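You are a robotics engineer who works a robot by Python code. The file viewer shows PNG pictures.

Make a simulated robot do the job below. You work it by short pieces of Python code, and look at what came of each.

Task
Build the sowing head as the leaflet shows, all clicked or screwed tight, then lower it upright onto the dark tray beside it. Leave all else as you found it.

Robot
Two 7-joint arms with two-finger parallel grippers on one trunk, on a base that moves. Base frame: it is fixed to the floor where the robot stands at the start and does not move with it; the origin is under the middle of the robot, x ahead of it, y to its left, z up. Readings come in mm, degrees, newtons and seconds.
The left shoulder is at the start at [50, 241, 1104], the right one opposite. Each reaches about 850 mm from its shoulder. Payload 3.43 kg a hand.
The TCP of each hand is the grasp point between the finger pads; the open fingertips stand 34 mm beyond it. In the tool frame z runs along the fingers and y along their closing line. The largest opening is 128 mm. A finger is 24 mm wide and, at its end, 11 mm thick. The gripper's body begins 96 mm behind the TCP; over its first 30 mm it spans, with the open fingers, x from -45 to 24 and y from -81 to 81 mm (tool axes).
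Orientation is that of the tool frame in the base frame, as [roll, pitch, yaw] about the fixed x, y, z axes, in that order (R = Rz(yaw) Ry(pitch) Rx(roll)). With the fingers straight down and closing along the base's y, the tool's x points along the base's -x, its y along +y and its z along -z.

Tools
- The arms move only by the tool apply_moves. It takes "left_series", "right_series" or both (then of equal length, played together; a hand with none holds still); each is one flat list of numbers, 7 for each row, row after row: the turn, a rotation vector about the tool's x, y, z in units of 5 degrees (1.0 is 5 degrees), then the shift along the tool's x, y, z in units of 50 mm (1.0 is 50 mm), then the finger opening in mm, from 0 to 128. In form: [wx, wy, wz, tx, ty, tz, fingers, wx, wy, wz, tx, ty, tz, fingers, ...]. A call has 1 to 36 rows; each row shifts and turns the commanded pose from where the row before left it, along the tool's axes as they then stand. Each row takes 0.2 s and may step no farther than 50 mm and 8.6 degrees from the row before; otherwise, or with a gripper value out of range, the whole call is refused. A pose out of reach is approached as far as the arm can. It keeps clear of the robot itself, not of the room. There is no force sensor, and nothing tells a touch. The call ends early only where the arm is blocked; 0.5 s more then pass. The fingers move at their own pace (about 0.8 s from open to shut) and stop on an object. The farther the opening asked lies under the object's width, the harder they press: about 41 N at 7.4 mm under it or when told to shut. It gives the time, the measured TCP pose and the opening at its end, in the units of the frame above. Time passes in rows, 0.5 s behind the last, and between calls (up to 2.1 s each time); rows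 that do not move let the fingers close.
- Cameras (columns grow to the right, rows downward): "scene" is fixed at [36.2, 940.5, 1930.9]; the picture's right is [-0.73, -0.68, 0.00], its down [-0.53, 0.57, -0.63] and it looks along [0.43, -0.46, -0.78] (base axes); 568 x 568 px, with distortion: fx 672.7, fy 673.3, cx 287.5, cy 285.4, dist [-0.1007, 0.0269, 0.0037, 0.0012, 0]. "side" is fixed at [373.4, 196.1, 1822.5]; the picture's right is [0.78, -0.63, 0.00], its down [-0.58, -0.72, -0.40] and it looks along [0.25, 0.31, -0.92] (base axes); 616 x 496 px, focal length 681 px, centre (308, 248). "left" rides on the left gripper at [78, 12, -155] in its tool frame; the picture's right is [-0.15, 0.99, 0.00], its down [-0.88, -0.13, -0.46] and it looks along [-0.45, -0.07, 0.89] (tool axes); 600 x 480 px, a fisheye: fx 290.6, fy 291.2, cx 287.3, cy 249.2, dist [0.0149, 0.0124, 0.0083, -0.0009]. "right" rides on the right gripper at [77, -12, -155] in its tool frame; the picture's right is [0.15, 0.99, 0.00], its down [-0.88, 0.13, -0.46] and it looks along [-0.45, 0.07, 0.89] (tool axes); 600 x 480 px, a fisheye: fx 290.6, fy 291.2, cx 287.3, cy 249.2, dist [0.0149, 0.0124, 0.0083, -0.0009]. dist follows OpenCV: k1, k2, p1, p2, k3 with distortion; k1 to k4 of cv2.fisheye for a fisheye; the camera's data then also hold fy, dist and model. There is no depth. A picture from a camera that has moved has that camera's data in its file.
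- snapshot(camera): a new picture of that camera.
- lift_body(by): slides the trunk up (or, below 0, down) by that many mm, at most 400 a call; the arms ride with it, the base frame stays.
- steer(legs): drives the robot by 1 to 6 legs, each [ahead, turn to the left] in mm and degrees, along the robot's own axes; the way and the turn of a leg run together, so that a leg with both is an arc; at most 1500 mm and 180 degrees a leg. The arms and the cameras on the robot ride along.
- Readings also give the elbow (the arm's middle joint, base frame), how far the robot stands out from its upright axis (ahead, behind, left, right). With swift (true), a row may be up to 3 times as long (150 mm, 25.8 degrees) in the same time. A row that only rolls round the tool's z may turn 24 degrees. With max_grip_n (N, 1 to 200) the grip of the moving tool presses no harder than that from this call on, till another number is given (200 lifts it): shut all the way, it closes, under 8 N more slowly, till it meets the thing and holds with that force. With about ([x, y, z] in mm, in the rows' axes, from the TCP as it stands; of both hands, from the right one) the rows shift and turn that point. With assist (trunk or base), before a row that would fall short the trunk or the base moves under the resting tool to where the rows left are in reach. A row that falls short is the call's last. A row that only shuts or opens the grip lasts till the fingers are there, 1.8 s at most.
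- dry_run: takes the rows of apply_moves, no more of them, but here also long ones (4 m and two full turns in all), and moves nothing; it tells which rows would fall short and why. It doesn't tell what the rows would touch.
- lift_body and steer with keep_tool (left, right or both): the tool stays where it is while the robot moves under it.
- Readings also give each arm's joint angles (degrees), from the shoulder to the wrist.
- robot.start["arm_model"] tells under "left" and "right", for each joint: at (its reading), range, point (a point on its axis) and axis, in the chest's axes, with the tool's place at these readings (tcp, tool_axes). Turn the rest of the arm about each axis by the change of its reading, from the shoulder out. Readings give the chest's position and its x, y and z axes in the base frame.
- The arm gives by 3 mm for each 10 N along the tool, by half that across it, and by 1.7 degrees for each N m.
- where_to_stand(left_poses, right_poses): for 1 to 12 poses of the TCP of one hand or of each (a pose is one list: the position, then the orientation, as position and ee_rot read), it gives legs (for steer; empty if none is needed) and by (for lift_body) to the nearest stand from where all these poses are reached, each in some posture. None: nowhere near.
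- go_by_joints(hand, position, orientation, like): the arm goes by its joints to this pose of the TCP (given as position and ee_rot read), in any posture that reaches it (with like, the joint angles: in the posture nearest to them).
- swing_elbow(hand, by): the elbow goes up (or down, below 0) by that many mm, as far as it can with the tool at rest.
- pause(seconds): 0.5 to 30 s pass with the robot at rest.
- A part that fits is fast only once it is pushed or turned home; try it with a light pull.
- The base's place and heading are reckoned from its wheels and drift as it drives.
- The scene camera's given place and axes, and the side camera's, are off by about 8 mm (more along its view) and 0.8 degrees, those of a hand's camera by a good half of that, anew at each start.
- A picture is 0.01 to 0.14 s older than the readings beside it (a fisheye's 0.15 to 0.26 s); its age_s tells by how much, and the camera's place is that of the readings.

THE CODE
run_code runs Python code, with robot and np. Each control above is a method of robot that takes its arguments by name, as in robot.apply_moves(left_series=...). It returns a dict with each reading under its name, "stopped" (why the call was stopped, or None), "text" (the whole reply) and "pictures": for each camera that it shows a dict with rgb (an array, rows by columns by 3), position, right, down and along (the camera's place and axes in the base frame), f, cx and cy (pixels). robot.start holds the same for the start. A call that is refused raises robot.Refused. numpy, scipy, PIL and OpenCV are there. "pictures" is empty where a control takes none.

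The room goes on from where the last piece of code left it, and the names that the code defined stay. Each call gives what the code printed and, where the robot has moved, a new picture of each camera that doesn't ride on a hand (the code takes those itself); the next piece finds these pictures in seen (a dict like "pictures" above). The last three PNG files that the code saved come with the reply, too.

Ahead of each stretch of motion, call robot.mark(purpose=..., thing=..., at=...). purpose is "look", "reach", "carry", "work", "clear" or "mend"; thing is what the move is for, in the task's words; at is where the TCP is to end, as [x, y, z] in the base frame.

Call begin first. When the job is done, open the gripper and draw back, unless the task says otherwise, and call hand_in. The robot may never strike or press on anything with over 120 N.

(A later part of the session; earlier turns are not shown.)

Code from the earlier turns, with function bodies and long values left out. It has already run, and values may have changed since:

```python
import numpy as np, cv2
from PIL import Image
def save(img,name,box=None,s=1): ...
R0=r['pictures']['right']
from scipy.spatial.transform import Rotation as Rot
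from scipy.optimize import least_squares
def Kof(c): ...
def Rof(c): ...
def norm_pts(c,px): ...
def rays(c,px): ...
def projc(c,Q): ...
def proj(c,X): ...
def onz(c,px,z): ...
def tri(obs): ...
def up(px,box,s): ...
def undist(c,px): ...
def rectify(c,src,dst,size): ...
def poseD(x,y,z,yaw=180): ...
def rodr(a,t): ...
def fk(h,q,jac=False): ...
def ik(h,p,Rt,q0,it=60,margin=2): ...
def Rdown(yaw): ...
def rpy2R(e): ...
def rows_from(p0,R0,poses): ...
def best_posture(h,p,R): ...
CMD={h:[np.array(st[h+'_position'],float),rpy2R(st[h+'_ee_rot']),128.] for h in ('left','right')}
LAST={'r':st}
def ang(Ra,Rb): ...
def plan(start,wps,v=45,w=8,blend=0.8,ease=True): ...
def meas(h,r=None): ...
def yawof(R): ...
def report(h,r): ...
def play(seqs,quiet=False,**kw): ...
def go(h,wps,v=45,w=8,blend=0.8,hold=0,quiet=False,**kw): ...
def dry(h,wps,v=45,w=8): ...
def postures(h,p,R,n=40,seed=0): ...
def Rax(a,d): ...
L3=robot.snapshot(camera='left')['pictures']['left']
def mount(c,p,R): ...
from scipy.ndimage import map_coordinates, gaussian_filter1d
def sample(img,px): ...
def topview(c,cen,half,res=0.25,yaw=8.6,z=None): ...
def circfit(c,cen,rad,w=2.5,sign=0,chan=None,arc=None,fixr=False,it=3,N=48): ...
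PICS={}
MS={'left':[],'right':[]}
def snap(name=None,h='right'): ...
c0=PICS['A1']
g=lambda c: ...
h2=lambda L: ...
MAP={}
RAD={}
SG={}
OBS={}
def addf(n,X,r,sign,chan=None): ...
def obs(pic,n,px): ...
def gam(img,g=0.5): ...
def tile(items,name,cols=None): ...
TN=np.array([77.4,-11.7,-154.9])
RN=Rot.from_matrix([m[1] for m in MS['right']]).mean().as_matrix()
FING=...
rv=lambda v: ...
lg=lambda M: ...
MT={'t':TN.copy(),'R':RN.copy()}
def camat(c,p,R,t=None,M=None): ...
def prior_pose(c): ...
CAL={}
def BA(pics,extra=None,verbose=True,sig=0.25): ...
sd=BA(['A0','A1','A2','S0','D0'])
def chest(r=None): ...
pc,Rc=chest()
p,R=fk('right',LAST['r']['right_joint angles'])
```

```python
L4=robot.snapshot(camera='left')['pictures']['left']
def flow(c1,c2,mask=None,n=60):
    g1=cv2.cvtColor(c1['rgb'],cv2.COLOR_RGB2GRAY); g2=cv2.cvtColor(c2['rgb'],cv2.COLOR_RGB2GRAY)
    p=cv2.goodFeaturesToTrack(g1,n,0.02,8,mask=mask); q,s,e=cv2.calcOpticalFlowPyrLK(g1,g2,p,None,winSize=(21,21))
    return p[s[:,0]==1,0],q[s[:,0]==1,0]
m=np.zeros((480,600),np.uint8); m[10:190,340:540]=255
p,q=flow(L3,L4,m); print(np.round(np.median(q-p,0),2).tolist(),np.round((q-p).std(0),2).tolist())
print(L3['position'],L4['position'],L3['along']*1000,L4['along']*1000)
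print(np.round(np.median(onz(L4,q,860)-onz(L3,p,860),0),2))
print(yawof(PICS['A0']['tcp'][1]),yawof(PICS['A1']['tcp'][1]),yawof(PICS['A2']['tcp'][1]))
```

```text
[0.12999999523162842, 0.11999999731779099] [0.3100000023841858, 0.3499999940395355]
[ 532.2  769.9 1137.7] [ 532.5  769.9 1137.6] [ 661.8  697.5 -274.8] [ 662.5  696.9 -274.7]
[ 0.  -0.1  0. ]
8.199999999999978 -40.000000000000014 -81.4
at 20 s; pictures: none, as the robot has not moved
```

```python
ims=[topview(camat(PICS[k],*prior_pose(PICS[k]),TN,RN),(620,330,825),(330,200),0.8) for k in ('A0','A1','A2')]
save(np.vstack(ims),'a.png')
def edgepts(c,P0,P1,w=15,n=30,chan=(1,0,-1)):
    P0=np.array(P0,float);P1=np.array(P1,float); d=(P1-P0)/np.linalg.norm(P1-P0); nn=np.array([d[1],-d[0],0]); out=[]
    s=np.linspace(-w,w,121)
    for t in np.linspace(0,1,n):
        X=P0+(P1-P0)*t+s[:,None]*nn; V=sample(c['rgb'],proj(c,X))@np.array(chan,float)
        G=np.abs(gaussian_filter1d(V,3,order=1,mode='nearest')); j=G.argmax(); W=np.clip(G-0.6*G[j],0,None)*(np.abs(np.arange(121)-j)<12)
        out.append(P0+(P1-P0)*t+nn*(W@s/W.sum()))
    return np.array(out)
for k,(ya,yb) in dict(A0=(100,650),A1=(0,400),A2=(0,330)).items():
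    c=camat(PICS[k],*prior_pose(PICS[k]))
    E=edgepts(c,(505-0.15*ya,ya,815),(505-0.15*yb,yb,815))
    s=least_squares(lambda a:E[:,0]-a[0]-a[1]*E[:,1],[505,-.15],loss='cauchy',f_scale=.3)
    print(k,s.x[0],np.degrees(np.arctan(-s.x[1])),np.round(s.fun,1))
```

```text
A0 506.8407471436249 7.648673751110396 [  0.   -0.1  -0.1  -0.2  -0.1  -0.1   0.1   0.4   0.4  -0.6  -0.3   1.2   0.5   0.1   0.1   0.1   0.    0.7 -13.5   0.1  -0.2  -0.2   0.2  -0.1  -0.1   0.2
   0.1  -0.1  -0.   -0.2]
A1 505.7585189059475 7.572197072358746 [-0.2 -0.  -0.   0.  -0.2 -0.2  0.   0.   0.1  0.1  0.1  0.2 -0.1  0.1  0.1 -0.   0.1  0.2  0.   0.   0.1 -0.  -0.1  0.1 -0.1  0.1 -0.  -0.1 -0.3 -0.1]
A2 501.88718578306003 6.305782193099932 [ -0.3  -0.1   0.    0.1   0.2   0.1  -0.3  -0.1  -0.2   0.    0.1   0.1   0.1   0.1  -0.1  -0.1  -1.   -0.8   0.4   0.3  -0.1  -0.    0.2   0.3   0.7  -0.5
 -22.6  -0.4 -11.6  -0.1]
at 20 s; pictures: a.png
```

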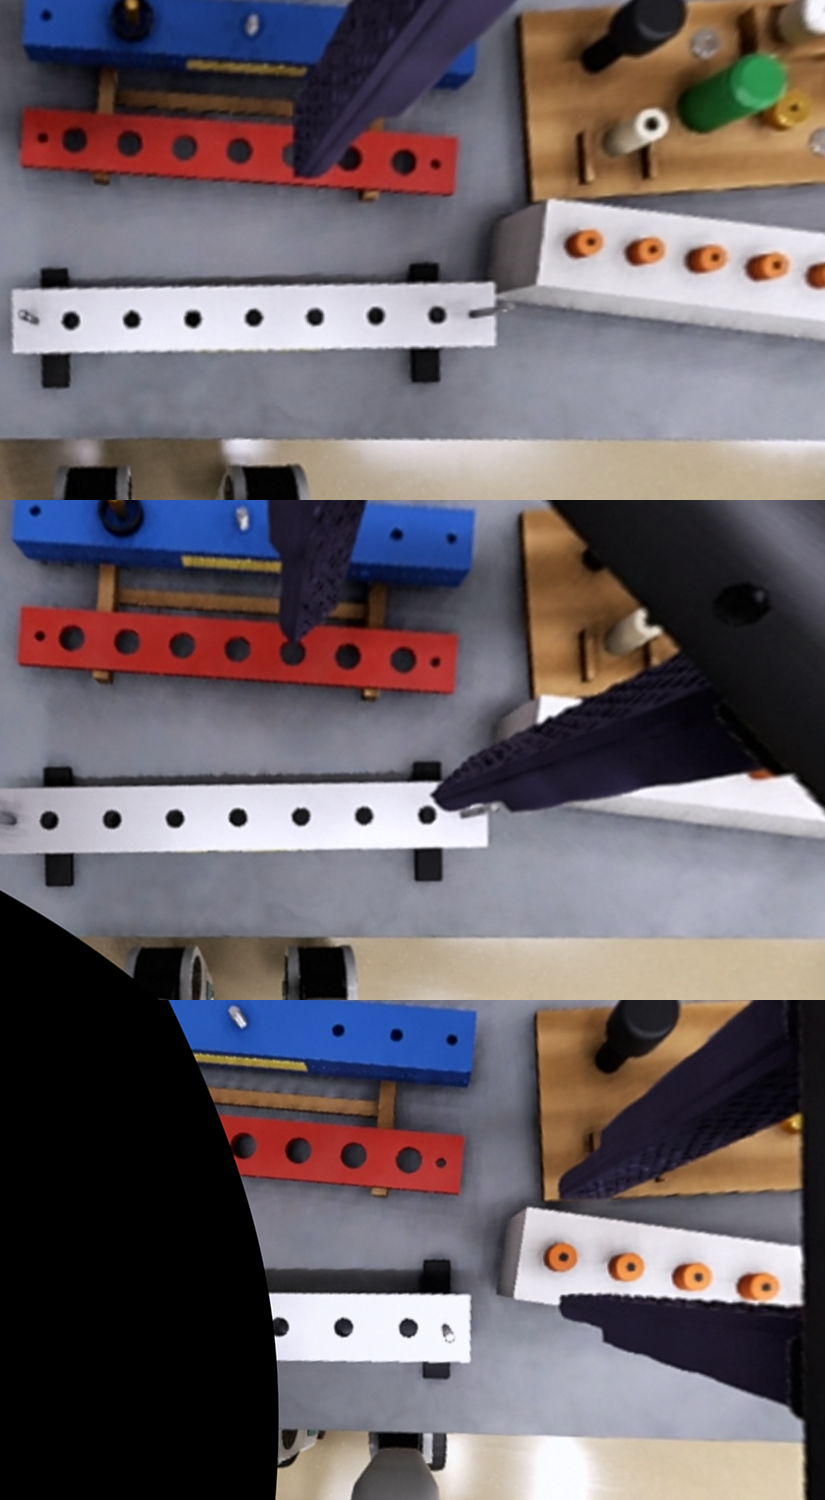

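```python
c=CAL['A2']
print('head',circfit(c,MAP['N1'],8.7,w=2,arc=[(170,370)]))
tile([(PICS['A2']['rgb'],(255,160,335,240),10),(PICS['A0']['rgb'],(50,125,130,205),10)],'a.png')
print('corner a',tri([(CAL['A2'],h2((656,389))),(CAL['A0'],h2((202,363))),(CAL['S0'],up((558,690),(180,120),5)),(CAL['D0'],up((233,452),(380,280),5))]))
print('corner b',tri([(CAL['A2'],h2((533,351))),(CAL['A0'],h2((204,290))),(CAL['S0'],up((668,760),(180,120),5)),(CAL['D0'],up((71,591),(380,280),5))]))
print('foot',tri([(CAL['A1'],h2((771,32))),(CAL['A0'],h2((686,228))),(CAL['S0'],up((688,1007),(100,235),5)),(CAL['D0'],up((67,572),(170,140),4))]))
def tool(c,X): p,R=c['P']; return (np.array(X)-p)@R
print(tool(c,MAP['N1']))
```

```text
head (array([619.4, 234.2, 890.8]), np.float64(9.258453981199743), 0.1459081003598186)
corner a (array([649.8, 257.2, 874.5]), array([0.5, 1. , 0.8, 1.2]))
corner b (array([589. , 257.2, 877.6]), array([1.5, 0.2, 1.1, 0.7]))
foot (array([467.9, 602.4, 816.9]), array([0.4, 0.7, 0.3, 0.5]))
[-12.3  -1.8  94. ]
at 20 s; pictures: a.png
```

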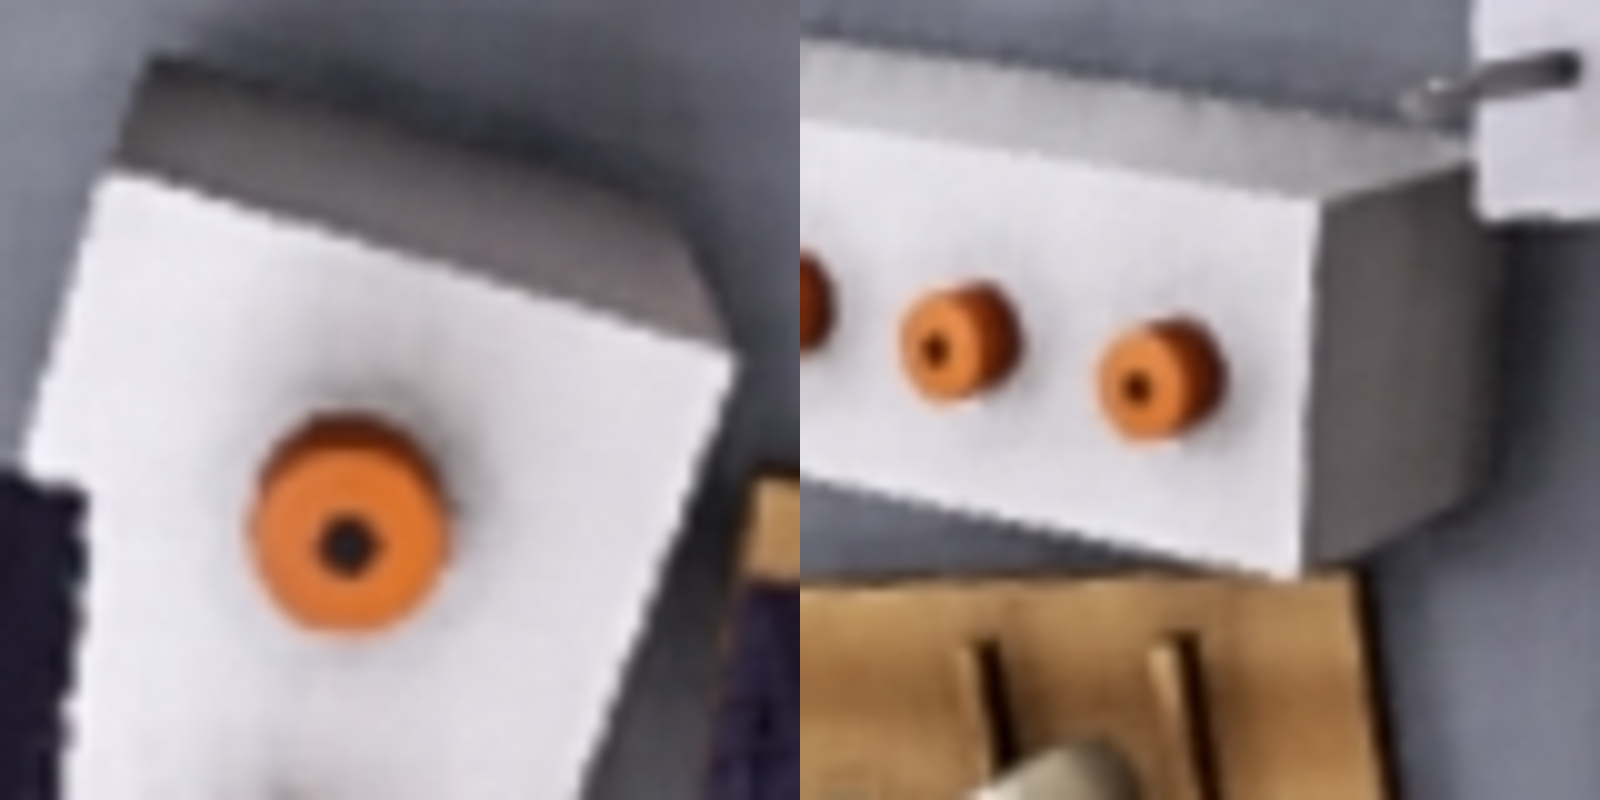

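```python
print(CAL['A2']['P'][0])
go('right',[((619,233,945),None,36),((619,233,932),None,36,20)]); c=snap('A3'); save(c['rgb'],'a.png',None,2)
def locate(c,names,dyaw=0,base=None,fixed=None,thr=2.5,verbose=True,store=None):
    """refine hand pose from mapped circular features"""
    p,R=prior_pose(c); p0,R0_=p.copy(),R.copy(); R=Rax('z',dyaw)@R
    if base is not None: p=p+base
    for it in range(2):
        cc=camat(c,p,R); got={}
        for n in names:
            px=proj(cc,MAP[n])[0]
            if not(8<px[0]<592 and 8<px[1]<345 and np.hypot(*(px-[300,240]))<315): continue
            try: X,r,e=circfit(cc,MAP[n],RAD[n],w=min(thr,RAD[n]*0.9),sign=SG[n][0],chan=SG[n][1])
            except Exception: continue
            if e<0.3 and abs(r-RAD[n])<0.5+0.04*RAD[n]: got[n]=proj(cc,X)[0]
        if not got: print('nothing found'); return cc
        def f(d):
            e=proj(camat(c,p0+d[:3],rv(d[3:])@R0_),[MAP[n] for n in got])-np.array(list(got.values()))
            return np.r_[e.ravel()/0.2,d[:3]/[1.5,1.5,1.0],d[3:]/[.2,.2,1.]]
        s=least_squares(f,np.r_[p-p0,lg(R@R0_.T)],loss='soft_l1'); p=p0+s.x[:3]; R=rv(s.x[3:])@R0_
    if verbose: print('loc d',np.round(s.x,2).tolist(),'n',list(got),'rms',np.round(np.sqrt((s.fun[:-6]**2).mean())*.2,2))
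    if store:
        for n in got: obs(store,n,got[n])
    return camat(c,p,R)
for n in RAD:
    if n[0]=='G' and n[1].isdigit(): RAD[n]=9.55
    if n in('GL','GR'): RAD[n]=3.0
    if n[0]=='H': RAD[n]=6.15
    if n in('B1','B2'): RAD[n]=4.2
    if n in('BL','BR'): RAD[n]=3.6
    if n[0]=='N': RAD[n]=2.55
cc=locate(c,list(MAP),dyaw=1.1,base=[0,.9,0],store='A3')
```

```text
[619.3 245.3 984.9]
right t=20.5 p=[620.3 233.  931.6] err=[ 1.3  0.  -0.4] rerr=[0.11, -0.08, -0.0] g=36.2 q=[92, 62, -95, 122, -91, 86, -30] 
loc d [-0.15, -4.87, 0.01, -0.05, -0.07, 0.14] n ['H6', 'H7', 'GR', 'G7', 'N1', 'N2', 'N3', 'N4', 'G6', 'BR', 'B2', 'G5', 'B1'] rms 0.82
at 21 s; pictures: scene, side, a.png
```

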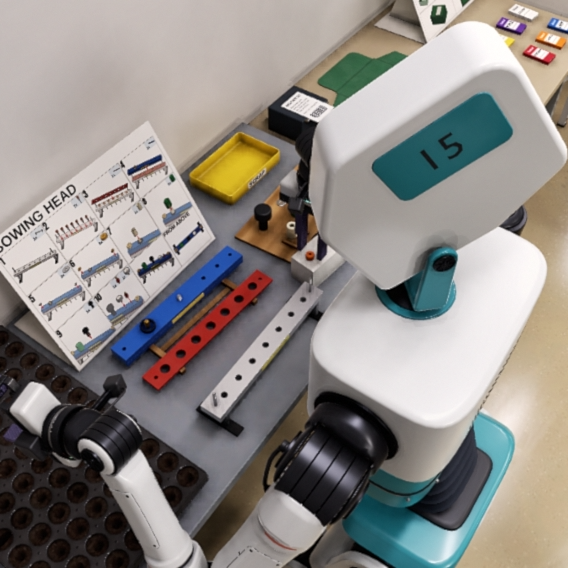

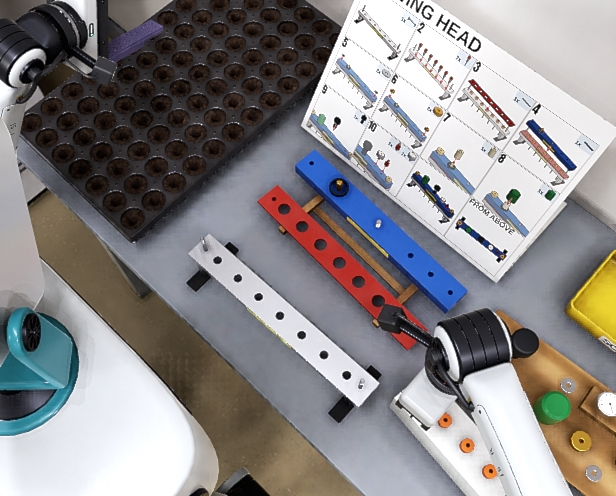

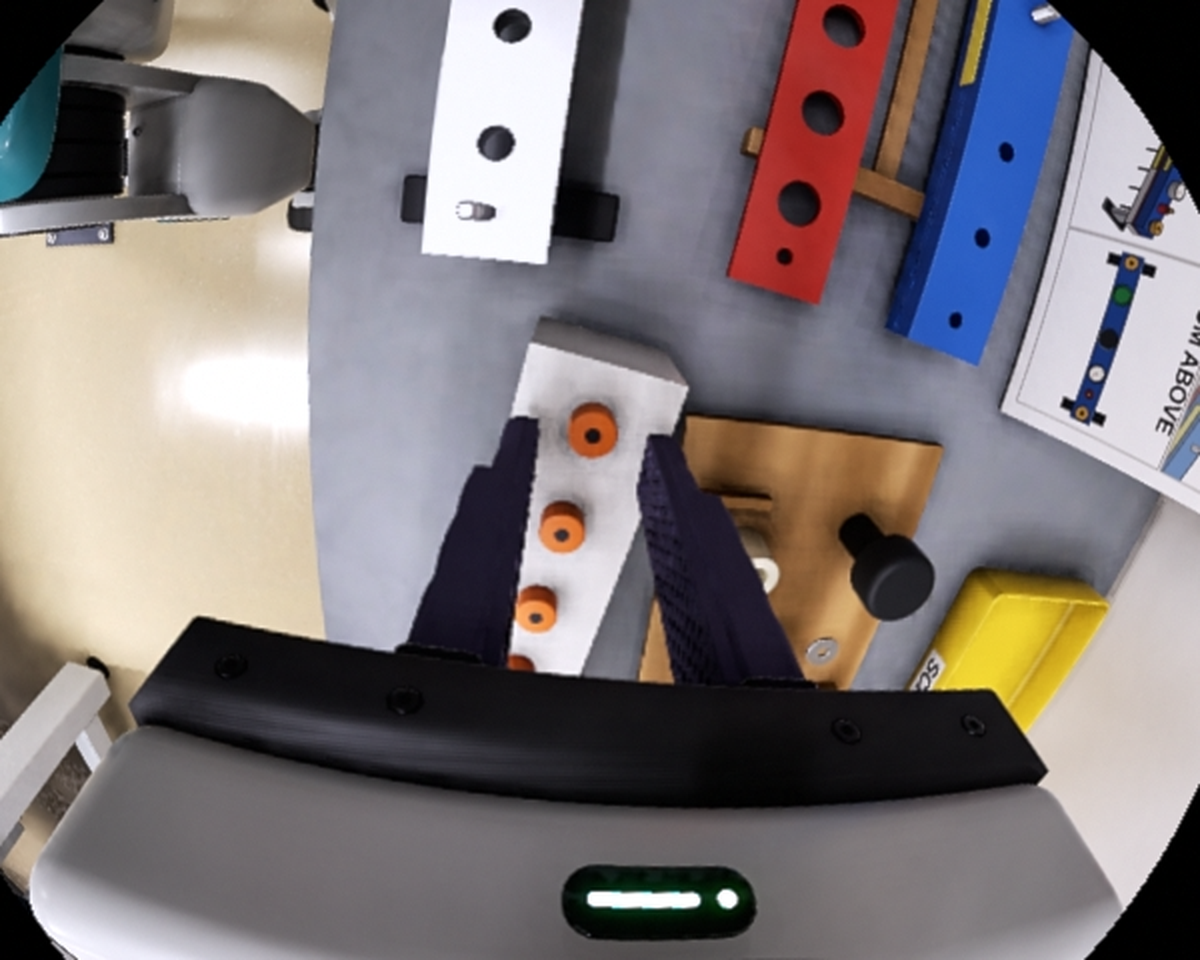

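```python
def manobs(pic,d,cam=None,verbose=False):
    c=cam or camat(PICS[pic],*prior_pose(PICS[pic]))
    for n,px in d.items():
        X=onz(c,px,MAP[n][2])[0]
        X2,r2,e=circfit(c,X,RAD[n],w=min(2.2,RAD[n]*0.8),sign=SG[n][0],chan=SG[n][1]); p2=proj(c,X2)[0]; ok=np.linalg.norm(p2-px)<0.9
        obs(pic,n,p2 if ok else px)
        if verbose or not ok: print(pic,n,np.round(r2,2),np.round(e,2),np.round(p2-px,2).tolist())
for k in [k for k in OBS if k[0]=='A3']: del OBS[k]
manobs('A3',{k:h2(v) for k,v in dict(H6=(512,25),H7=(496,143),G5=(843,26),G6=(822,112),G7=(798,203),GR=(785,256),B1=(1006,152),B2=(982,238),BR=(955,320),N1=(593,436),N2=(561,535),N3=(535,618)).items()},verbose=True)
import inspect
SIGP=[2.0,0.4]
def BA(pics,extra=None,verbose=True,sig=0.2,loss='linear'):
    names=sorted({n for (p,n) in OBS if p in pics}); names=[n for n in names if sum((p,n) in OBS for p in pics)>=2]
    pri={p:(prior_pose(PICS[p]) if 'tcp' in PICS[p] else (np.array(PICS[p]['position']),Rof(PICS[p]))) for p in pics}
    ob={p:[n for n in names if (p,n) in OBS] for p in pics}
    x0=np.r_[MT['t']-TN,lg(RN.T@MT['R']),np.zeros(3),np.zeros(6*len(pics)),np.concatenate([MAP[n] for n in names])]
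    def un(x):
        t=TN+x[:3]; M=RN@rv(x[3:6]); X=dict(zip(names,x[9+6*len(pics):].reshape(-1,3))); C={}
        for i,p in enumerate(pics):
            d=x[9+6*i:15+6*i]; pp=pri[p][0]+d[:3]; RR=rv(d[3:])@pri[p][1]
            C[p]=(pp+RR@t,RR@M,pp,RR) if 'tcp' in PICS[p] else (pp,RR,pp,RR)
        return t,M,X,C
    def f(x,parts=False):
        t,M,X,C=un(x); out=[x[:3]/3,x[3:6]/0.35,[x[6]/1.0,x[7]/0.7,x[8]/0.5]]; pr={}
        for i,p in enumerate(pics):
            d=x[9+6*i:15+6*i]
            out+= [d[:3]/SIGP[0],d[3:]/SIGP[1]] if 'tcp' in PICS[p] else [d[:3]/10,d[3:]/0.8]
            e=projc(PICS[p],(np.array([X[n] for n in ob[p]])-C[p][0])@C[p][1])-np.array([OBS[(p,n)] for n in ob[p]]); pr[p]=e
            out.append(e.ravel()/sig)
        Q=np.array([[sx*(11.3+x[6]),sy*(g_/2+x[8]),34+x[7]] for g_,sy,sx,_ in FING])
        e=projc(R0,(Q-t)@M)-np.array([a[3] for a in FING]); pr['f']=e; out.append(e.ravel()/0.6)
        for grp in ('H','N'):
            zz=np.array([X[n][2] for n in names if n[0]==grp and n[1:].isdigit()])
            if len(zz): out.append((zz-zz.mean())/0.1)
        if extra: out.append(extra(X,C))
        return pr if parts else np.concatenate(out)
    s=least_squares(f,x0,loss=loss,f_scale=1.5)
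    t,M,X,C=un(s.x); MT['t'],MT['R']=t,M; MAP.update(X)
    for p in pics:
        d=dict(PICS[p]); Rc=C[p][1]; d.update(position=C[p][0],right=Rc[:,0],down=Rc[:,1],along=Rc[:,2]); d['P']=(C[p][2],C[p][3]); CAL[p]=d
    cov=np.linalg.pinv(s.jac.T@s.jac); sd=np.sqrt(np.diag(cov))
    if verbose:
        pr=f(s.x,True)
        print('cost',s.cost,'mount',np.round(s.x[:9],2).tolist(),'sd',np.round(sd[:9],2).tolist())
        for i,p in enumerate(pics): print(p,np.round(s.x[9+6*i:15+6*i],2).tolist(),'rms',np.round(np.sqrt((pr[p]**2).mean()),2))
        print('fing',np.round(pr['f'],1).tolist())
    return dict(zip(names,sd[9+6*len(pics):].reshape(-1,3)))
sd=BA(['A0','A1','A2','A3','S0','D0'])
for n in ('H1','H7','N1','G1','BL'): print(n,MAP[n],sd[n])
print(tool(CAL['A3'],MAP['N1']))
```

```text
A3 H6 6.41 0.07 [-0.04, 0.19]
A3 H7 6.35 0.11 [-0.26, -0.13]
A3 G5 9.86 0.11 [0.34, 0.04]
A3 G6 9.84 0.13 [0.3, 0.37]
A3 G7 9.87 0.08 [0.3, 0.19]
A3 GR 3.3 0.13 [-0.51, 0.15]
A3 B1 4.4 0.11 [0.07, -0.1]
A3 B2 4.42 0.07 [0.01, -0.2]
A3 BR 3.7 0.08 [0.15, -0.08]
A3 N1 2.83 0.1 [-0.28, -0.15]
A3 N2 2.72 0.1 [0.11, 0.05]
A3 N3 2.66 0.13 [0.19, -0.02]
cost 35.65990406171915 mount [-0.37, -4.33, 2.48, 0.03, -0.21, 0.61, 0.14, -0.13, 0.68] sd [0.79, 0.77, 1.27, 0.2, 0.2, 0.15, 0.19, 0.68, 0.29]
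A0 [0.26, -0.12, 0.57, -0.02, -0.06, -0.28] rms 0.11
A1 [-0.32, -0.41, -0.55, 0.09, -0.25, -0.3] rms 0.08
A2 [0.03, 2.9, -0.47, 0.24, 0.17, 0.93] rms 0.06
A3 [-0.22, -2.15, 0.42, -0.03, -0.03, -0.06] rms 0.07
S0 [3.33, 1.6, 3.39, 0.12, 0.3, -0.76] rms 0.1
D0 [2.92, -6.94, -2.74, 0.18, -0.36, -0.2] rms 0.09
fing [[-0.1, -0.0], [-0.1, -0.4], [-0.4, 0.6], [0.1, 0.4], [0.6, -0.2], [0.3, -0.3], [-0.4, 0.0]]
H1 [521.  579.5 877. ] [1.4 1.5 2.6]
H7 [559.  325.  877.1] [1.2 1.2 2.6]
N1 [619.5 235.7 891.3] [1.3 1.5 2.5]
G1 [664.  601.8 833.9] [1.8 1.6 2.9]
BL [745.1 631.8 854.2] [2.1 1.8 2.9]
[ 4.9  0.5 41.3]
at 21 s; pictures: none, as the robot has not moved
```

```python
print({k:PICS[k]['age_s'] for k in PICS}, c0['age_s'])
for i in range(4):
    r=robot.snapshot(camera='right'); c=r['pictures']['right']
    m=np.zeros((480,600),np.uint8); m[10:200,200:540]=255
    p,q=flow(PICS['A3'],c,m); print(c['age_s'],np.round(np.median(q-p,0),2).tolist(),c['position'])
```

```text
{'A0': 0.216, 'A1': 0.215, 'A2': 0.208, 'S0': 0.022, 'D0': 0.048, 'A3': 0.204} 0.215
0.204 [-0.10999999940395355, -0.009999999776482582] [ 596.1  307.2 1087.6]
0.204 [-0.029999999329447746, -0.0] [ 596.1  307.2 1087.6]
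0.204 [-0.10000000149011612, -0.009999999776482582] [ 596.1  307.2 1087.6]
0.204 [-0.019999999552965164, -0.0] [ 596.1  307.2 1087.6]
at 21 s; pictures: none, as the robot has not moved
```

```python
r=robot.pause(seconds=0.5); LAST['r']=r; report('right',r)
c=snap('A4')
p,q=flow(PICS['A3'],c,m); print(c['age_s'],np.round(np.median(q-p,0),2).tolist(),np.round((q-p).std(0),2).tolist(),c['position'])
print(np.c_[p,q-p][:20])
```

```text
right t=21.0 p=[620.2 233.1 931.9] err=[ 1.2  0.1 -0.1] rerr=[0.11, -0.08, -0.0] g=36.2 q=[92, 62, -95, 122, -91, 86, -30] 
0.212 [0.009999999776482582, 1.0] [1.0099999904632568, 0.38999998569488525] [ 595.9  307.3 1087.9]
[[532.  199.    0.7   1.4]
 [246.  104.   -0.5   1.3]
 [272.  131.   -0.2   1.7]
 [342.  194.    0.3   2. ]
 [236.  108.   -0.4   1.4]
 [210.  111.   -0.7   1. ]
 [265.  172.   -0.3   1.8]
 [481.   41.    1.1   0.9]
 [249.   17.   -0.2   0.4]
 [211.  125.   -1.3   1.5]
 [257.   71.   -0.4   1. ]
 [212.   88.   -0.2   1. ]
 [240.   76.   -0.4   1.1]
 [374.   74.    0.5   0.8]
 [201.  110.   -0.9   1. ]
 [437.   84.    0.7   0.8]
 [228.  104.   -0.2   1.6]
 [265.   11.   -0.2   0.4]
 [479.  157.    0.8   1.4]
 [308.   98.   -0.1   1.1]]
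at 21 s; pictures: scene, side
```

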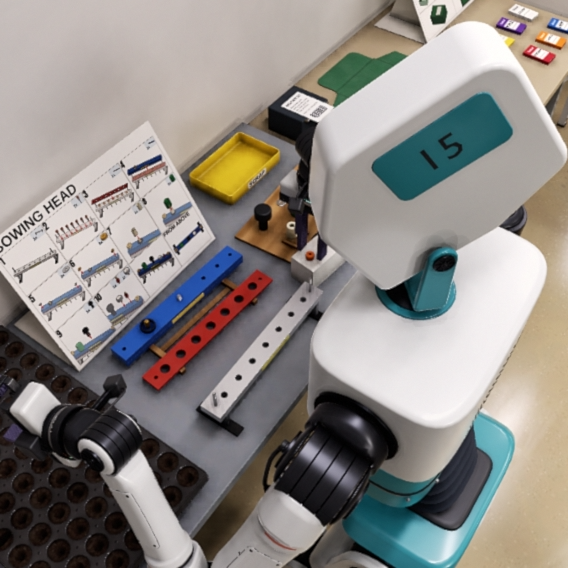

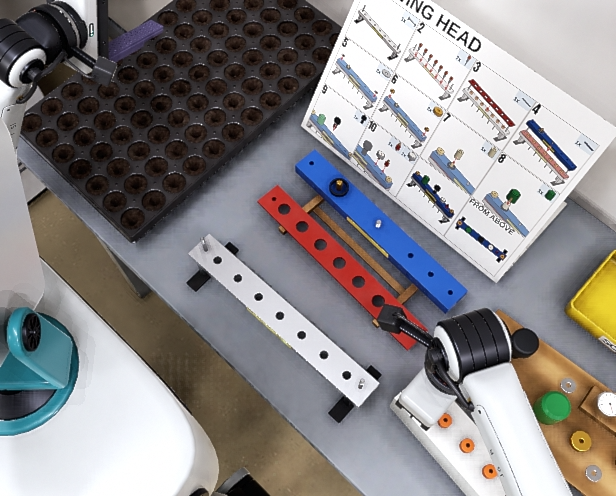

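```python
manobs('A4',{n:OBS[('A3',n)]+np.array(dd) for n,dd in dict(H6=(-.2,.4),H7=(-.4,1),G5=(.6,.3),G6=(.7,.7),G7=(.6,1),GR=(.6,1.2),B1=(1.1,1),B2=(1,1.2),BR=(.8,1.4),N1=(0,2.1),N2=(-.1,2.4),N3=(-.3,2.4)).items()},verbose=True)
tile([(gam(PICS['A4']['rgb'],.6),(240,195,300,255),10),(gam(PICS['A4']['rgb'],.6),(300,205,360,265),10)],'a.png',2)
```

```text
A4 H6 6.4 0.07 [-0.06, 0.02]
A4 H7 6.34 0.06 [-0.06, 0.09]
A4 G5 9.88 0.14 [0.12, 0.04]
A4 G6 9.69 0.09 [-0.22, 0.09]
A4 G7 9.8 0.09 [-0.09, 0.06]
A4 GR 3.36 0.11 [-0.17, -0.07]
A4 B1 4.35 0.08 [-0.03, -0.04]
A4 B2 4.42 0.11 [-0.02, -0.06]
A4 BR 3.64 0.14 [0.1, -0.02]
A4 N1 2.8 0.06 [-0.02, 0.24]
A4 N2 2.74 0.08 [0.08, -0.16]
A4 N3 2.68 0.11 [0.3, -0.22]
at 21 s; pictures: a.png
```

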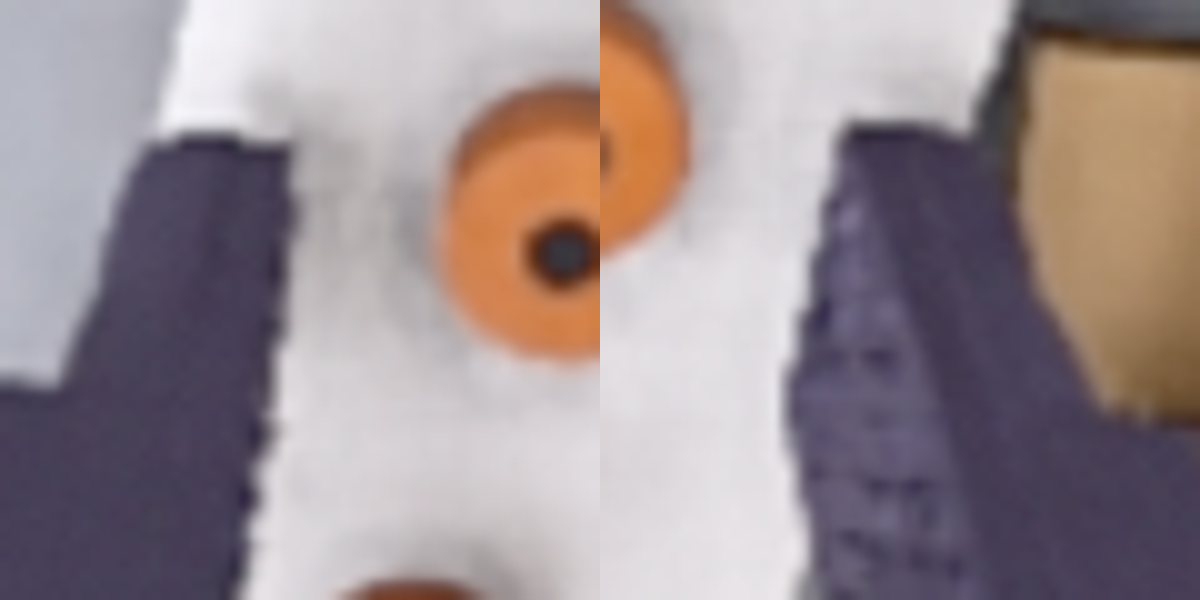

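```python
FING+= [(36.1,-1,1,(269.2,209.2)),(36.1,1,1,(324.0,216.3)),(36.1,1,-1,(317.8,244.5))]
PSIG={'A0':(0.8,0.12),'A1':(5,1.5),'A2':(5,1.5),'A3':(2,0.1)}
def BA(pics,extra=None,verbose=True,sig=0.2,loss='soft_l1',groups=('H','N')):
    names=sorted({n for (p,n) in OBS if p in pics}); names=[n for n in names if sum((p,n) in OBS for p in pics)>=2]
    pri={p:(prior_pose(PICS[p]) if 'tcp' in PICS[p] else (np.array(PICS[p]['position']),Rof(PICS[p]))) for p in pics}
    ob={p:[n for n in names if (p,n) in OBS] for p in pics}
    x0=np.r_[MT['t']-TN,lg(RN.T@MT['R']),np.zeros(3),np.zeros(6*len(pics)),np.concatenate([MAP[n] for n in names])]
    def un(x):
        t=TN+x[:3]; M=RN@rv(x[3:6]); X=dict(zip(names,x[9+6*len(pics):].reshape(-1,3))); C={}
        for i,p in enumerate(pics):
            d=x[9+6*i:15+6*i]; pp=pri[p][0]+d[:3]; RR=rv(d[3:])@pri[p][1]
            C[p]=(pp+RR@t,RR@M,pp,RR) if 'tcp' in PICS[p] else (pp,RR,pp,RR)
        return t,M,X,C
    def f(x,parts=False):
        t,M,X,C=un(x); out=[x[:3]/3,x[3:6]/0.35,[x[6]/1.0,x[7]/0.7,x[8]/0.5]]; pr={}
        for i,p in enumerate(pics):
            d=x[9+6*i:15+6*i]; sp=PSIG.get(p,(0.45,0.07))
            out+= [d[:3]/sp[0],d[3:]/sp[1]] if 'tcp' in PICS[p] else [d[:3]/10,d[3:]/0.8]
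            e=projc(PICS[p],(np.array([X[n] for n in ob[p]])-C[p][0])@C[p][1])-np.array([OBS[(p,n)] for n in ob[p]]); pr[p]=e
            out.append(e.ravel()/sig)
        Q=np.array([[sx*(11.3+x[6]),sy*(g_/2+x[8]),34+x[7]] for g_,sy,sx,_ in FING])
        e=projc(R0,(Q-t)@M)-np.array([a[3] for a in FING]); pr['f']=e; out.append(e.ravel()/0.6)
        for grp in groups:
            zz=np.array([X[n][2] for n in names if n[0]==grp and n[1:].isdigit()])
            if len(zz): out.append((zz-zz.mean())/0.1)
        if extra: out.append(extra(X,C))
        return pr if parts else np.concatenate(out)
    s=least_squares(f,x0,loss=loss,f_scale=2.5)
    t,M,X,C=un(s.x); MT['t'],MT['R']=t,M; MAP.update(X); MT['x']=s.x[:9]
    for p in pics:
        d=dict(PICS[p]); Rc=C[p][1]; d.update(position=C[p][0],right=Rc[:,0],down=Rc[:,1],along=Rc[:,2]); d['P']=(C[p][2],C[p][3]); CAL[p]=d
    cov=np.linalg.pinv(s.jac.T@s.jac); sd=np.sqrt(np.diag(cov))
    if verbose:
        pr=f(s.x,True)
        print('cost',round(s.cost,1),'mount',np.round(s.x[:9],2).tolist(),'sd',np.round(sd[:9],2).tolist())
        for i,p in enumerate(pics): print(p,np.round(s.x[9+6*i:15+6*i],2).tolist(),'rms',np.round(np.sqrt((pr[p]**2).mean()),2))
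    return dict(zip(names,sd[9+6*len(pics):].reshape(-1,3)))
USE=['A0','A1','A2','A3','A4','S0','D0']
sd=BA(USE)
for n in ('H1','H7','N1','G1','BL'): print(n,MAP[n],sd[n])
c=CAL['A4']; print(tool(c,MAP['N1']), np.linalg.norm(MAP['H1']-MAP['H7'])/6)
for z in (MAP['N1'][2],MAP['N1'][2]-1.5): 
    X,r_,e=circfit(c,[*MAP['N1'][:2],z],9,w=2,arc=[(170,370)]); print(X,r_,e,tool(c,X))
```

```text
cost 34.5 mount [-0.2, -4.15, 2.29, -0.02, -0.25, 0.59, 0.02, -0.14, 0.74] sd [0.55, 0.51, 1.19, 0.11, 0.13, 0.13, 0.17, 0.69, 0.24]
A0 [0.22, -0.07, 0.48, -0.03, -0.02, -0.14] rms 0.11
A1 [-0.05, 0.17, -0.01, 0.13, -0.23, -0.16] rms 0.09
A2 [0.36, 4.12, 0.6, 0.3, 0.23, 1.06] rms 0.06
A3 [0.03, -0.82, 1.8, 0.01, 0.01, 0.06] rms 0.06
A4 [-0.1, 0.04, -0.23, -0.0, -0.01, 0.03] rms 0.04
S0 [5.48, -1.71, 0.11, 0.09, 0.33, -0.62] rms 0.1
D0 [4.92, -4.81, -5.11, 0.14, -0.33, -0.06] rms 0.09
H1 [520.7 579.  879.7] [0.8 0.8 1.7]
H7 [559.2 326.1 879.8] [0.5 0.5 1.7]
N1 [619.5 237.4 894. ] [0.5 0.7 1.7]
G1 [662.9 601.5 836.7] [1.1 0.9 2. ]
BL [743.5 631.6 856.8] [1.3 1.  2. ]
[ 4.3  0.5 38.2] 42.635325661996
[619.5 238.1 894. ] 8.968264016303598 0.07354564218819348 [ 5.   0.6 38.2]
[619.7 237.5 892.5] 9.026843501803693 0.06883446553463646 [ 4.4  0.7 39.7]
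at 21 s; pictures: none, as the robot has not moved
```

```python
def rimz(c,cen,rad,z0,dz=4,span=45,chan=(1,0,-1),side=+1,n=15):
    """height at which the rim arc facing (side=+1) / averted from (-1) the camera lies"""
    a0=np.arctan2(*(np.array(c['position'])-cen)[[1,0]])+(0 if side>0 else np.pi); zs=z0+np.linspace(-dz,dz,81); out=[]
    for a in a0+np.radians(np.linspace(-span,span,n)):
        X=np.c_[np.full(81,cen[0]+rad*np.cos(a)),np.full(81,cen[1]+rad*np.sin(a)),zs]
        V=sample(c['rgb'],proj(c,X))
        G=np.abs(gaussian_filter1d(V@np.array(chan,float),3,order=1,mode='nearest')) if chan is not None else np.linalg.norm(gaussian_filter1d(V,3,axis=0,order=1,mode='nearest'),axis=1)
        W=np.clip(G-0.6*G.max(),0,None); out.append(W@zs/W.sum())
    return np.median(out),np.std(out)
for k in ('A4','A0'):
  for n in ('N1','N2','N3'):
    print(k,n,'bottom',np.round(rimz(CAL[k],MAP[n],9,882,6,chan=(0,1,1)),1),'top far',np.round(rimz(CAL[k],MAP[n],9,893,5,side=-1,chan=(0,1,1)),1))
print('corner a',tri([(CAL['A2'],h2((656,389))),(CAL['A0'],h2((202,363))),(CAL['S0'],up((558,690),(180,120),5)),(CAL['D0'],up((233,452),(380,280),5))]))
```

```text
A4 N1 bottom [882.3   0.5] top far [892.8   0.3]
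A4 N2 bottom [882.6   0.4] top far [893.    0.4]
A4 N3 bottom [882.4   0.3] top far [892.9   0.2]
A0 N1 bottom [882.7   0.5] top far [893.2   0.3]
A0 N2 bottom [883.    0.4] top far [893.2   0.4]
A0 N3 bottom [882.6   0.3] top far [892.9   0.7]
corner a (array([649.4, 261.5, 878.2]), array([0.5, 1. , 0.7, 1.2]))
at 21 s; pictures: none, as the robot has not moved
```

```python
def off(c): return CMD[c['hand']][0]-c['P'][0]
c=CAL['A4']; o=off(c); print(o)
N1=np.array([619.6,237.6,893.])
pg=N1+[0,0,25]+o
go('right',[(pg+[0,0,8],None,30,15),(pg,None,28,12)],quiet=True)
play({'right':[(pg,CMD['right'][1],0),(pg,CMD['right'][1],0)]})
c=snap('A5'); save(c['rgb'],'a.png',(200,130,400,330),5)
```

```text
[-0.6 -0.  -0.2]
right t=23.0 p=[620.  237.1 918.1] err=[ 1.  -0.5  0.3] rerr=[0.11, -0.08, -0.0] g=16.6 q=[92, 61, -98, 122, -93, 84, -29]
at 23 s; pictures: scene, side, a.png
```

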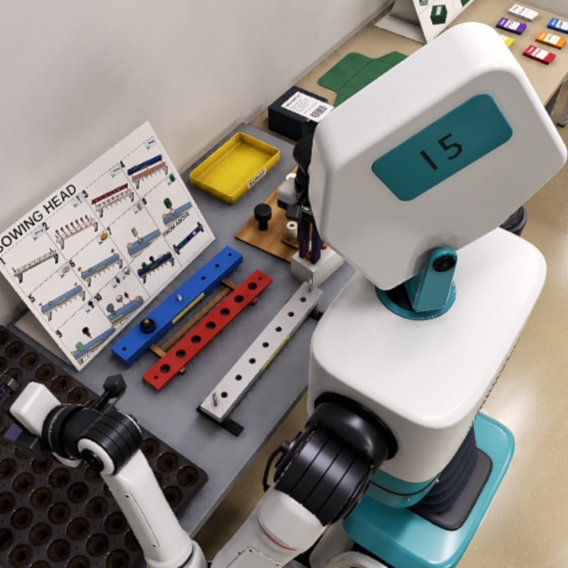

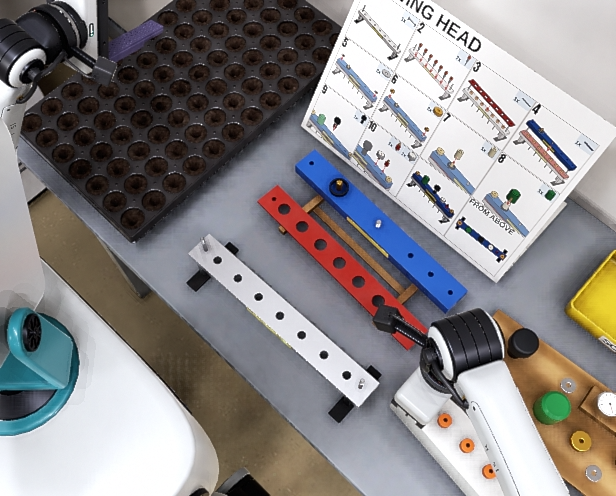

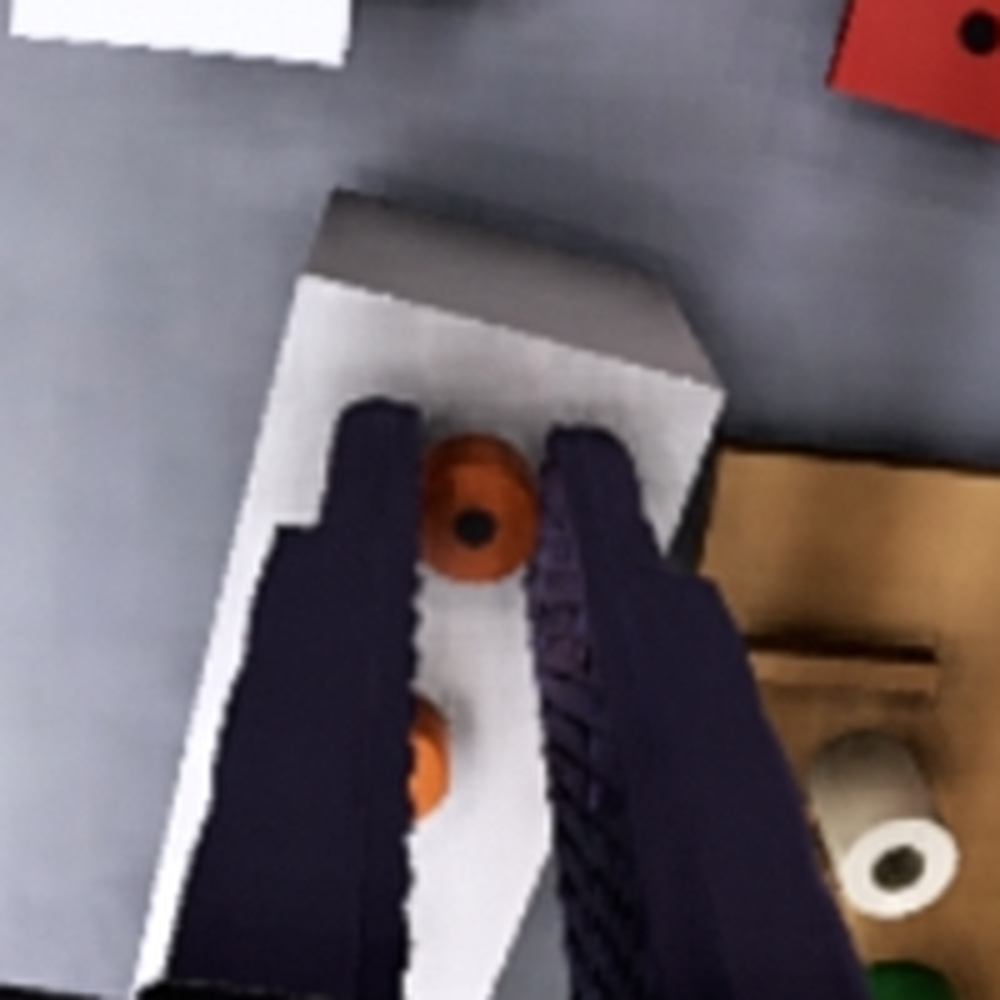

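```python
def locate(c,names=None,thr=2.5,verbose=True,store=None,sp=(0.7,0.12),ex=()):
    """refine hand pose from mapped circular features"""
    names=[n for n in (names or FEAT) if n not in ex]
    p,R=prior_pose(c); p0,R0_=p.copy(),R.copy()
    for it in range(2):
        cc=camat(c,p,R); got={}
        for n in names:
            ring=proj(cc,MAP[n]+(RAD[n]+1)*np.array([[1,0,0],[0,1,0],[-1,0,0],[0,-1,0],[0,0,0]]))
            if not all(3<px[0]<596 and 3<px[1]<340 and np.hypot(*(px-[300,240]))<325 for px in ring): continue
            if occluded(cc,MAP[n],RAD[n]+1): continue
            try: X,r,e=circfit(cc,MAP[n],RAD[n],w=min(thr,RAD[n]*0.9),sign=SG[n][0],chan=SG[n][1])
            except Exception: continue
            if e<0.25 and abs(r-RAD[n])<0.45+0.03*RAD[n] and np.linalg.norm(X-MAP[n])<3: got[n]=proj(cc,X)[0]
        if not got: print('nothing found'); return cc
        def f(d):
            e=proj(camat(c,p0+d[:3],rv(d[3:])@R0_),[MAP[n] for n in got])-np.array(list(got.values()))
            return np.r_[e.ravel()/0.2,d[:3]/sp[0],d[3:]/sp[1]]
        s=least_squares(f,np.r_[p-p0,lg(R@R0_.T)],loss='soft_l1'); p=p0+s.x[:3]; R=rv(s.x[3:])@R0_
    if verbose: print('loc d',np.round(s.x,2).tolist(),'n',' '.join(got),'rms',np.round(np.sqrt((s.fun[:-6]**2).mean())*.2,2))
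    if store:
        for n in got: obs(store,n,got[n])
    cc=camat(c,p,R); cc['got']=got
    return cc
def occluded(c,X,r):
    p,R=c['P']; g_=c['g']/2+0.7; o=(c['position']-p)@R
    for dx,dy in((r,0),(-r,0),(0,r),(0,-r),(0,0)):
        q=(np.array(X)+[dx,dy,0]-p)@R
        S=o+(q-o)*np.linspace(0,1,200)[:,None]; ay=np.abs(S[:,1])
        th=np.where(S[:,2]>2,11,19)
        if np.any((S[:,2]<34)&(S[:,2]>-96)&(np.abs(S[:,0])<13)&(ay>g_)&(ay<g_+th)): return True
        if np.any((S[:,2]<-96)&(S[:,2]>-130)&(S[:,0]<24)&(ay<85)): return True
    return False
for n in RAD:
    if n[0]=='G' and n[1].isdigit(): RAD[n]=9.6
    if n in('GL','GR'): RAD[n]=3.2
    if n[0]=='H': RAD[n]=6.2
    if n[0]=='N': RAD[n]=2.65
FEAT=[n for n in MAP if n!='N1']
cc=locate(PICS['A5'],store='A5')
def heldpt(c,px,z):
    d=norm_pts(c,px)[0]@MT['R'].T; return MT['t']+d*(z-MT['t'][2])/d[2]
def toolcam(c): return camat(c,np.zeros(3),np.diag([-1.,1,-1]))   # tool-fixed frame: x'=-x, y'=y, z'=-z
def heldcirc(c,xy,ztool,r,**k):
    X,rr,e=circfit(toolcam(c),[-xy[0],xy[1],-ztool],r,**k); return np.array([-X[0],X[1],ztool]),rr,e
print('dot in tool',heldcirc(PICS['A5'],(0,0),24,2.65,w=2,sign=1,chan=[1,0,0]), tool(cc,MAP['N1']))
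robot.mark(purpose='carry',thing='needle 1',at=[521,579,906])
H=MAP['H1']
go('right',[(pg+[0,0,25],None,0,25),(pg+[0,0,80],None,0),([H[0],H[1],998],None,0)],hold=1,blend=0.7)
c=snap('B1'); save(c['rgb'],'a.png',None,2); save(c['rgb'],'b.png',(230,130,370,270),7)
```

```text
loc d [-0.16, 0.61, -0.18, 0.01, -0.03, 0.01] n H7 GR G7 G6 BR B2 B1 rms 0.1
dot in tool (array([-1.1, -0.1, 24. ]), np.float64(2.7843965214881483), 0.06593580513586494) [-0.8 -0.9 24. ]
right t=25.8 p=[520.2 579.1 996.4] err=[-0.5  0.1 -1.6] rerr=[0.21, -0.07, -0.0] g=16.6 q=[100, -4, -90, 94, -80, 88, 8]
at 26 s; pictures: scene, side, a.png, b.png
```

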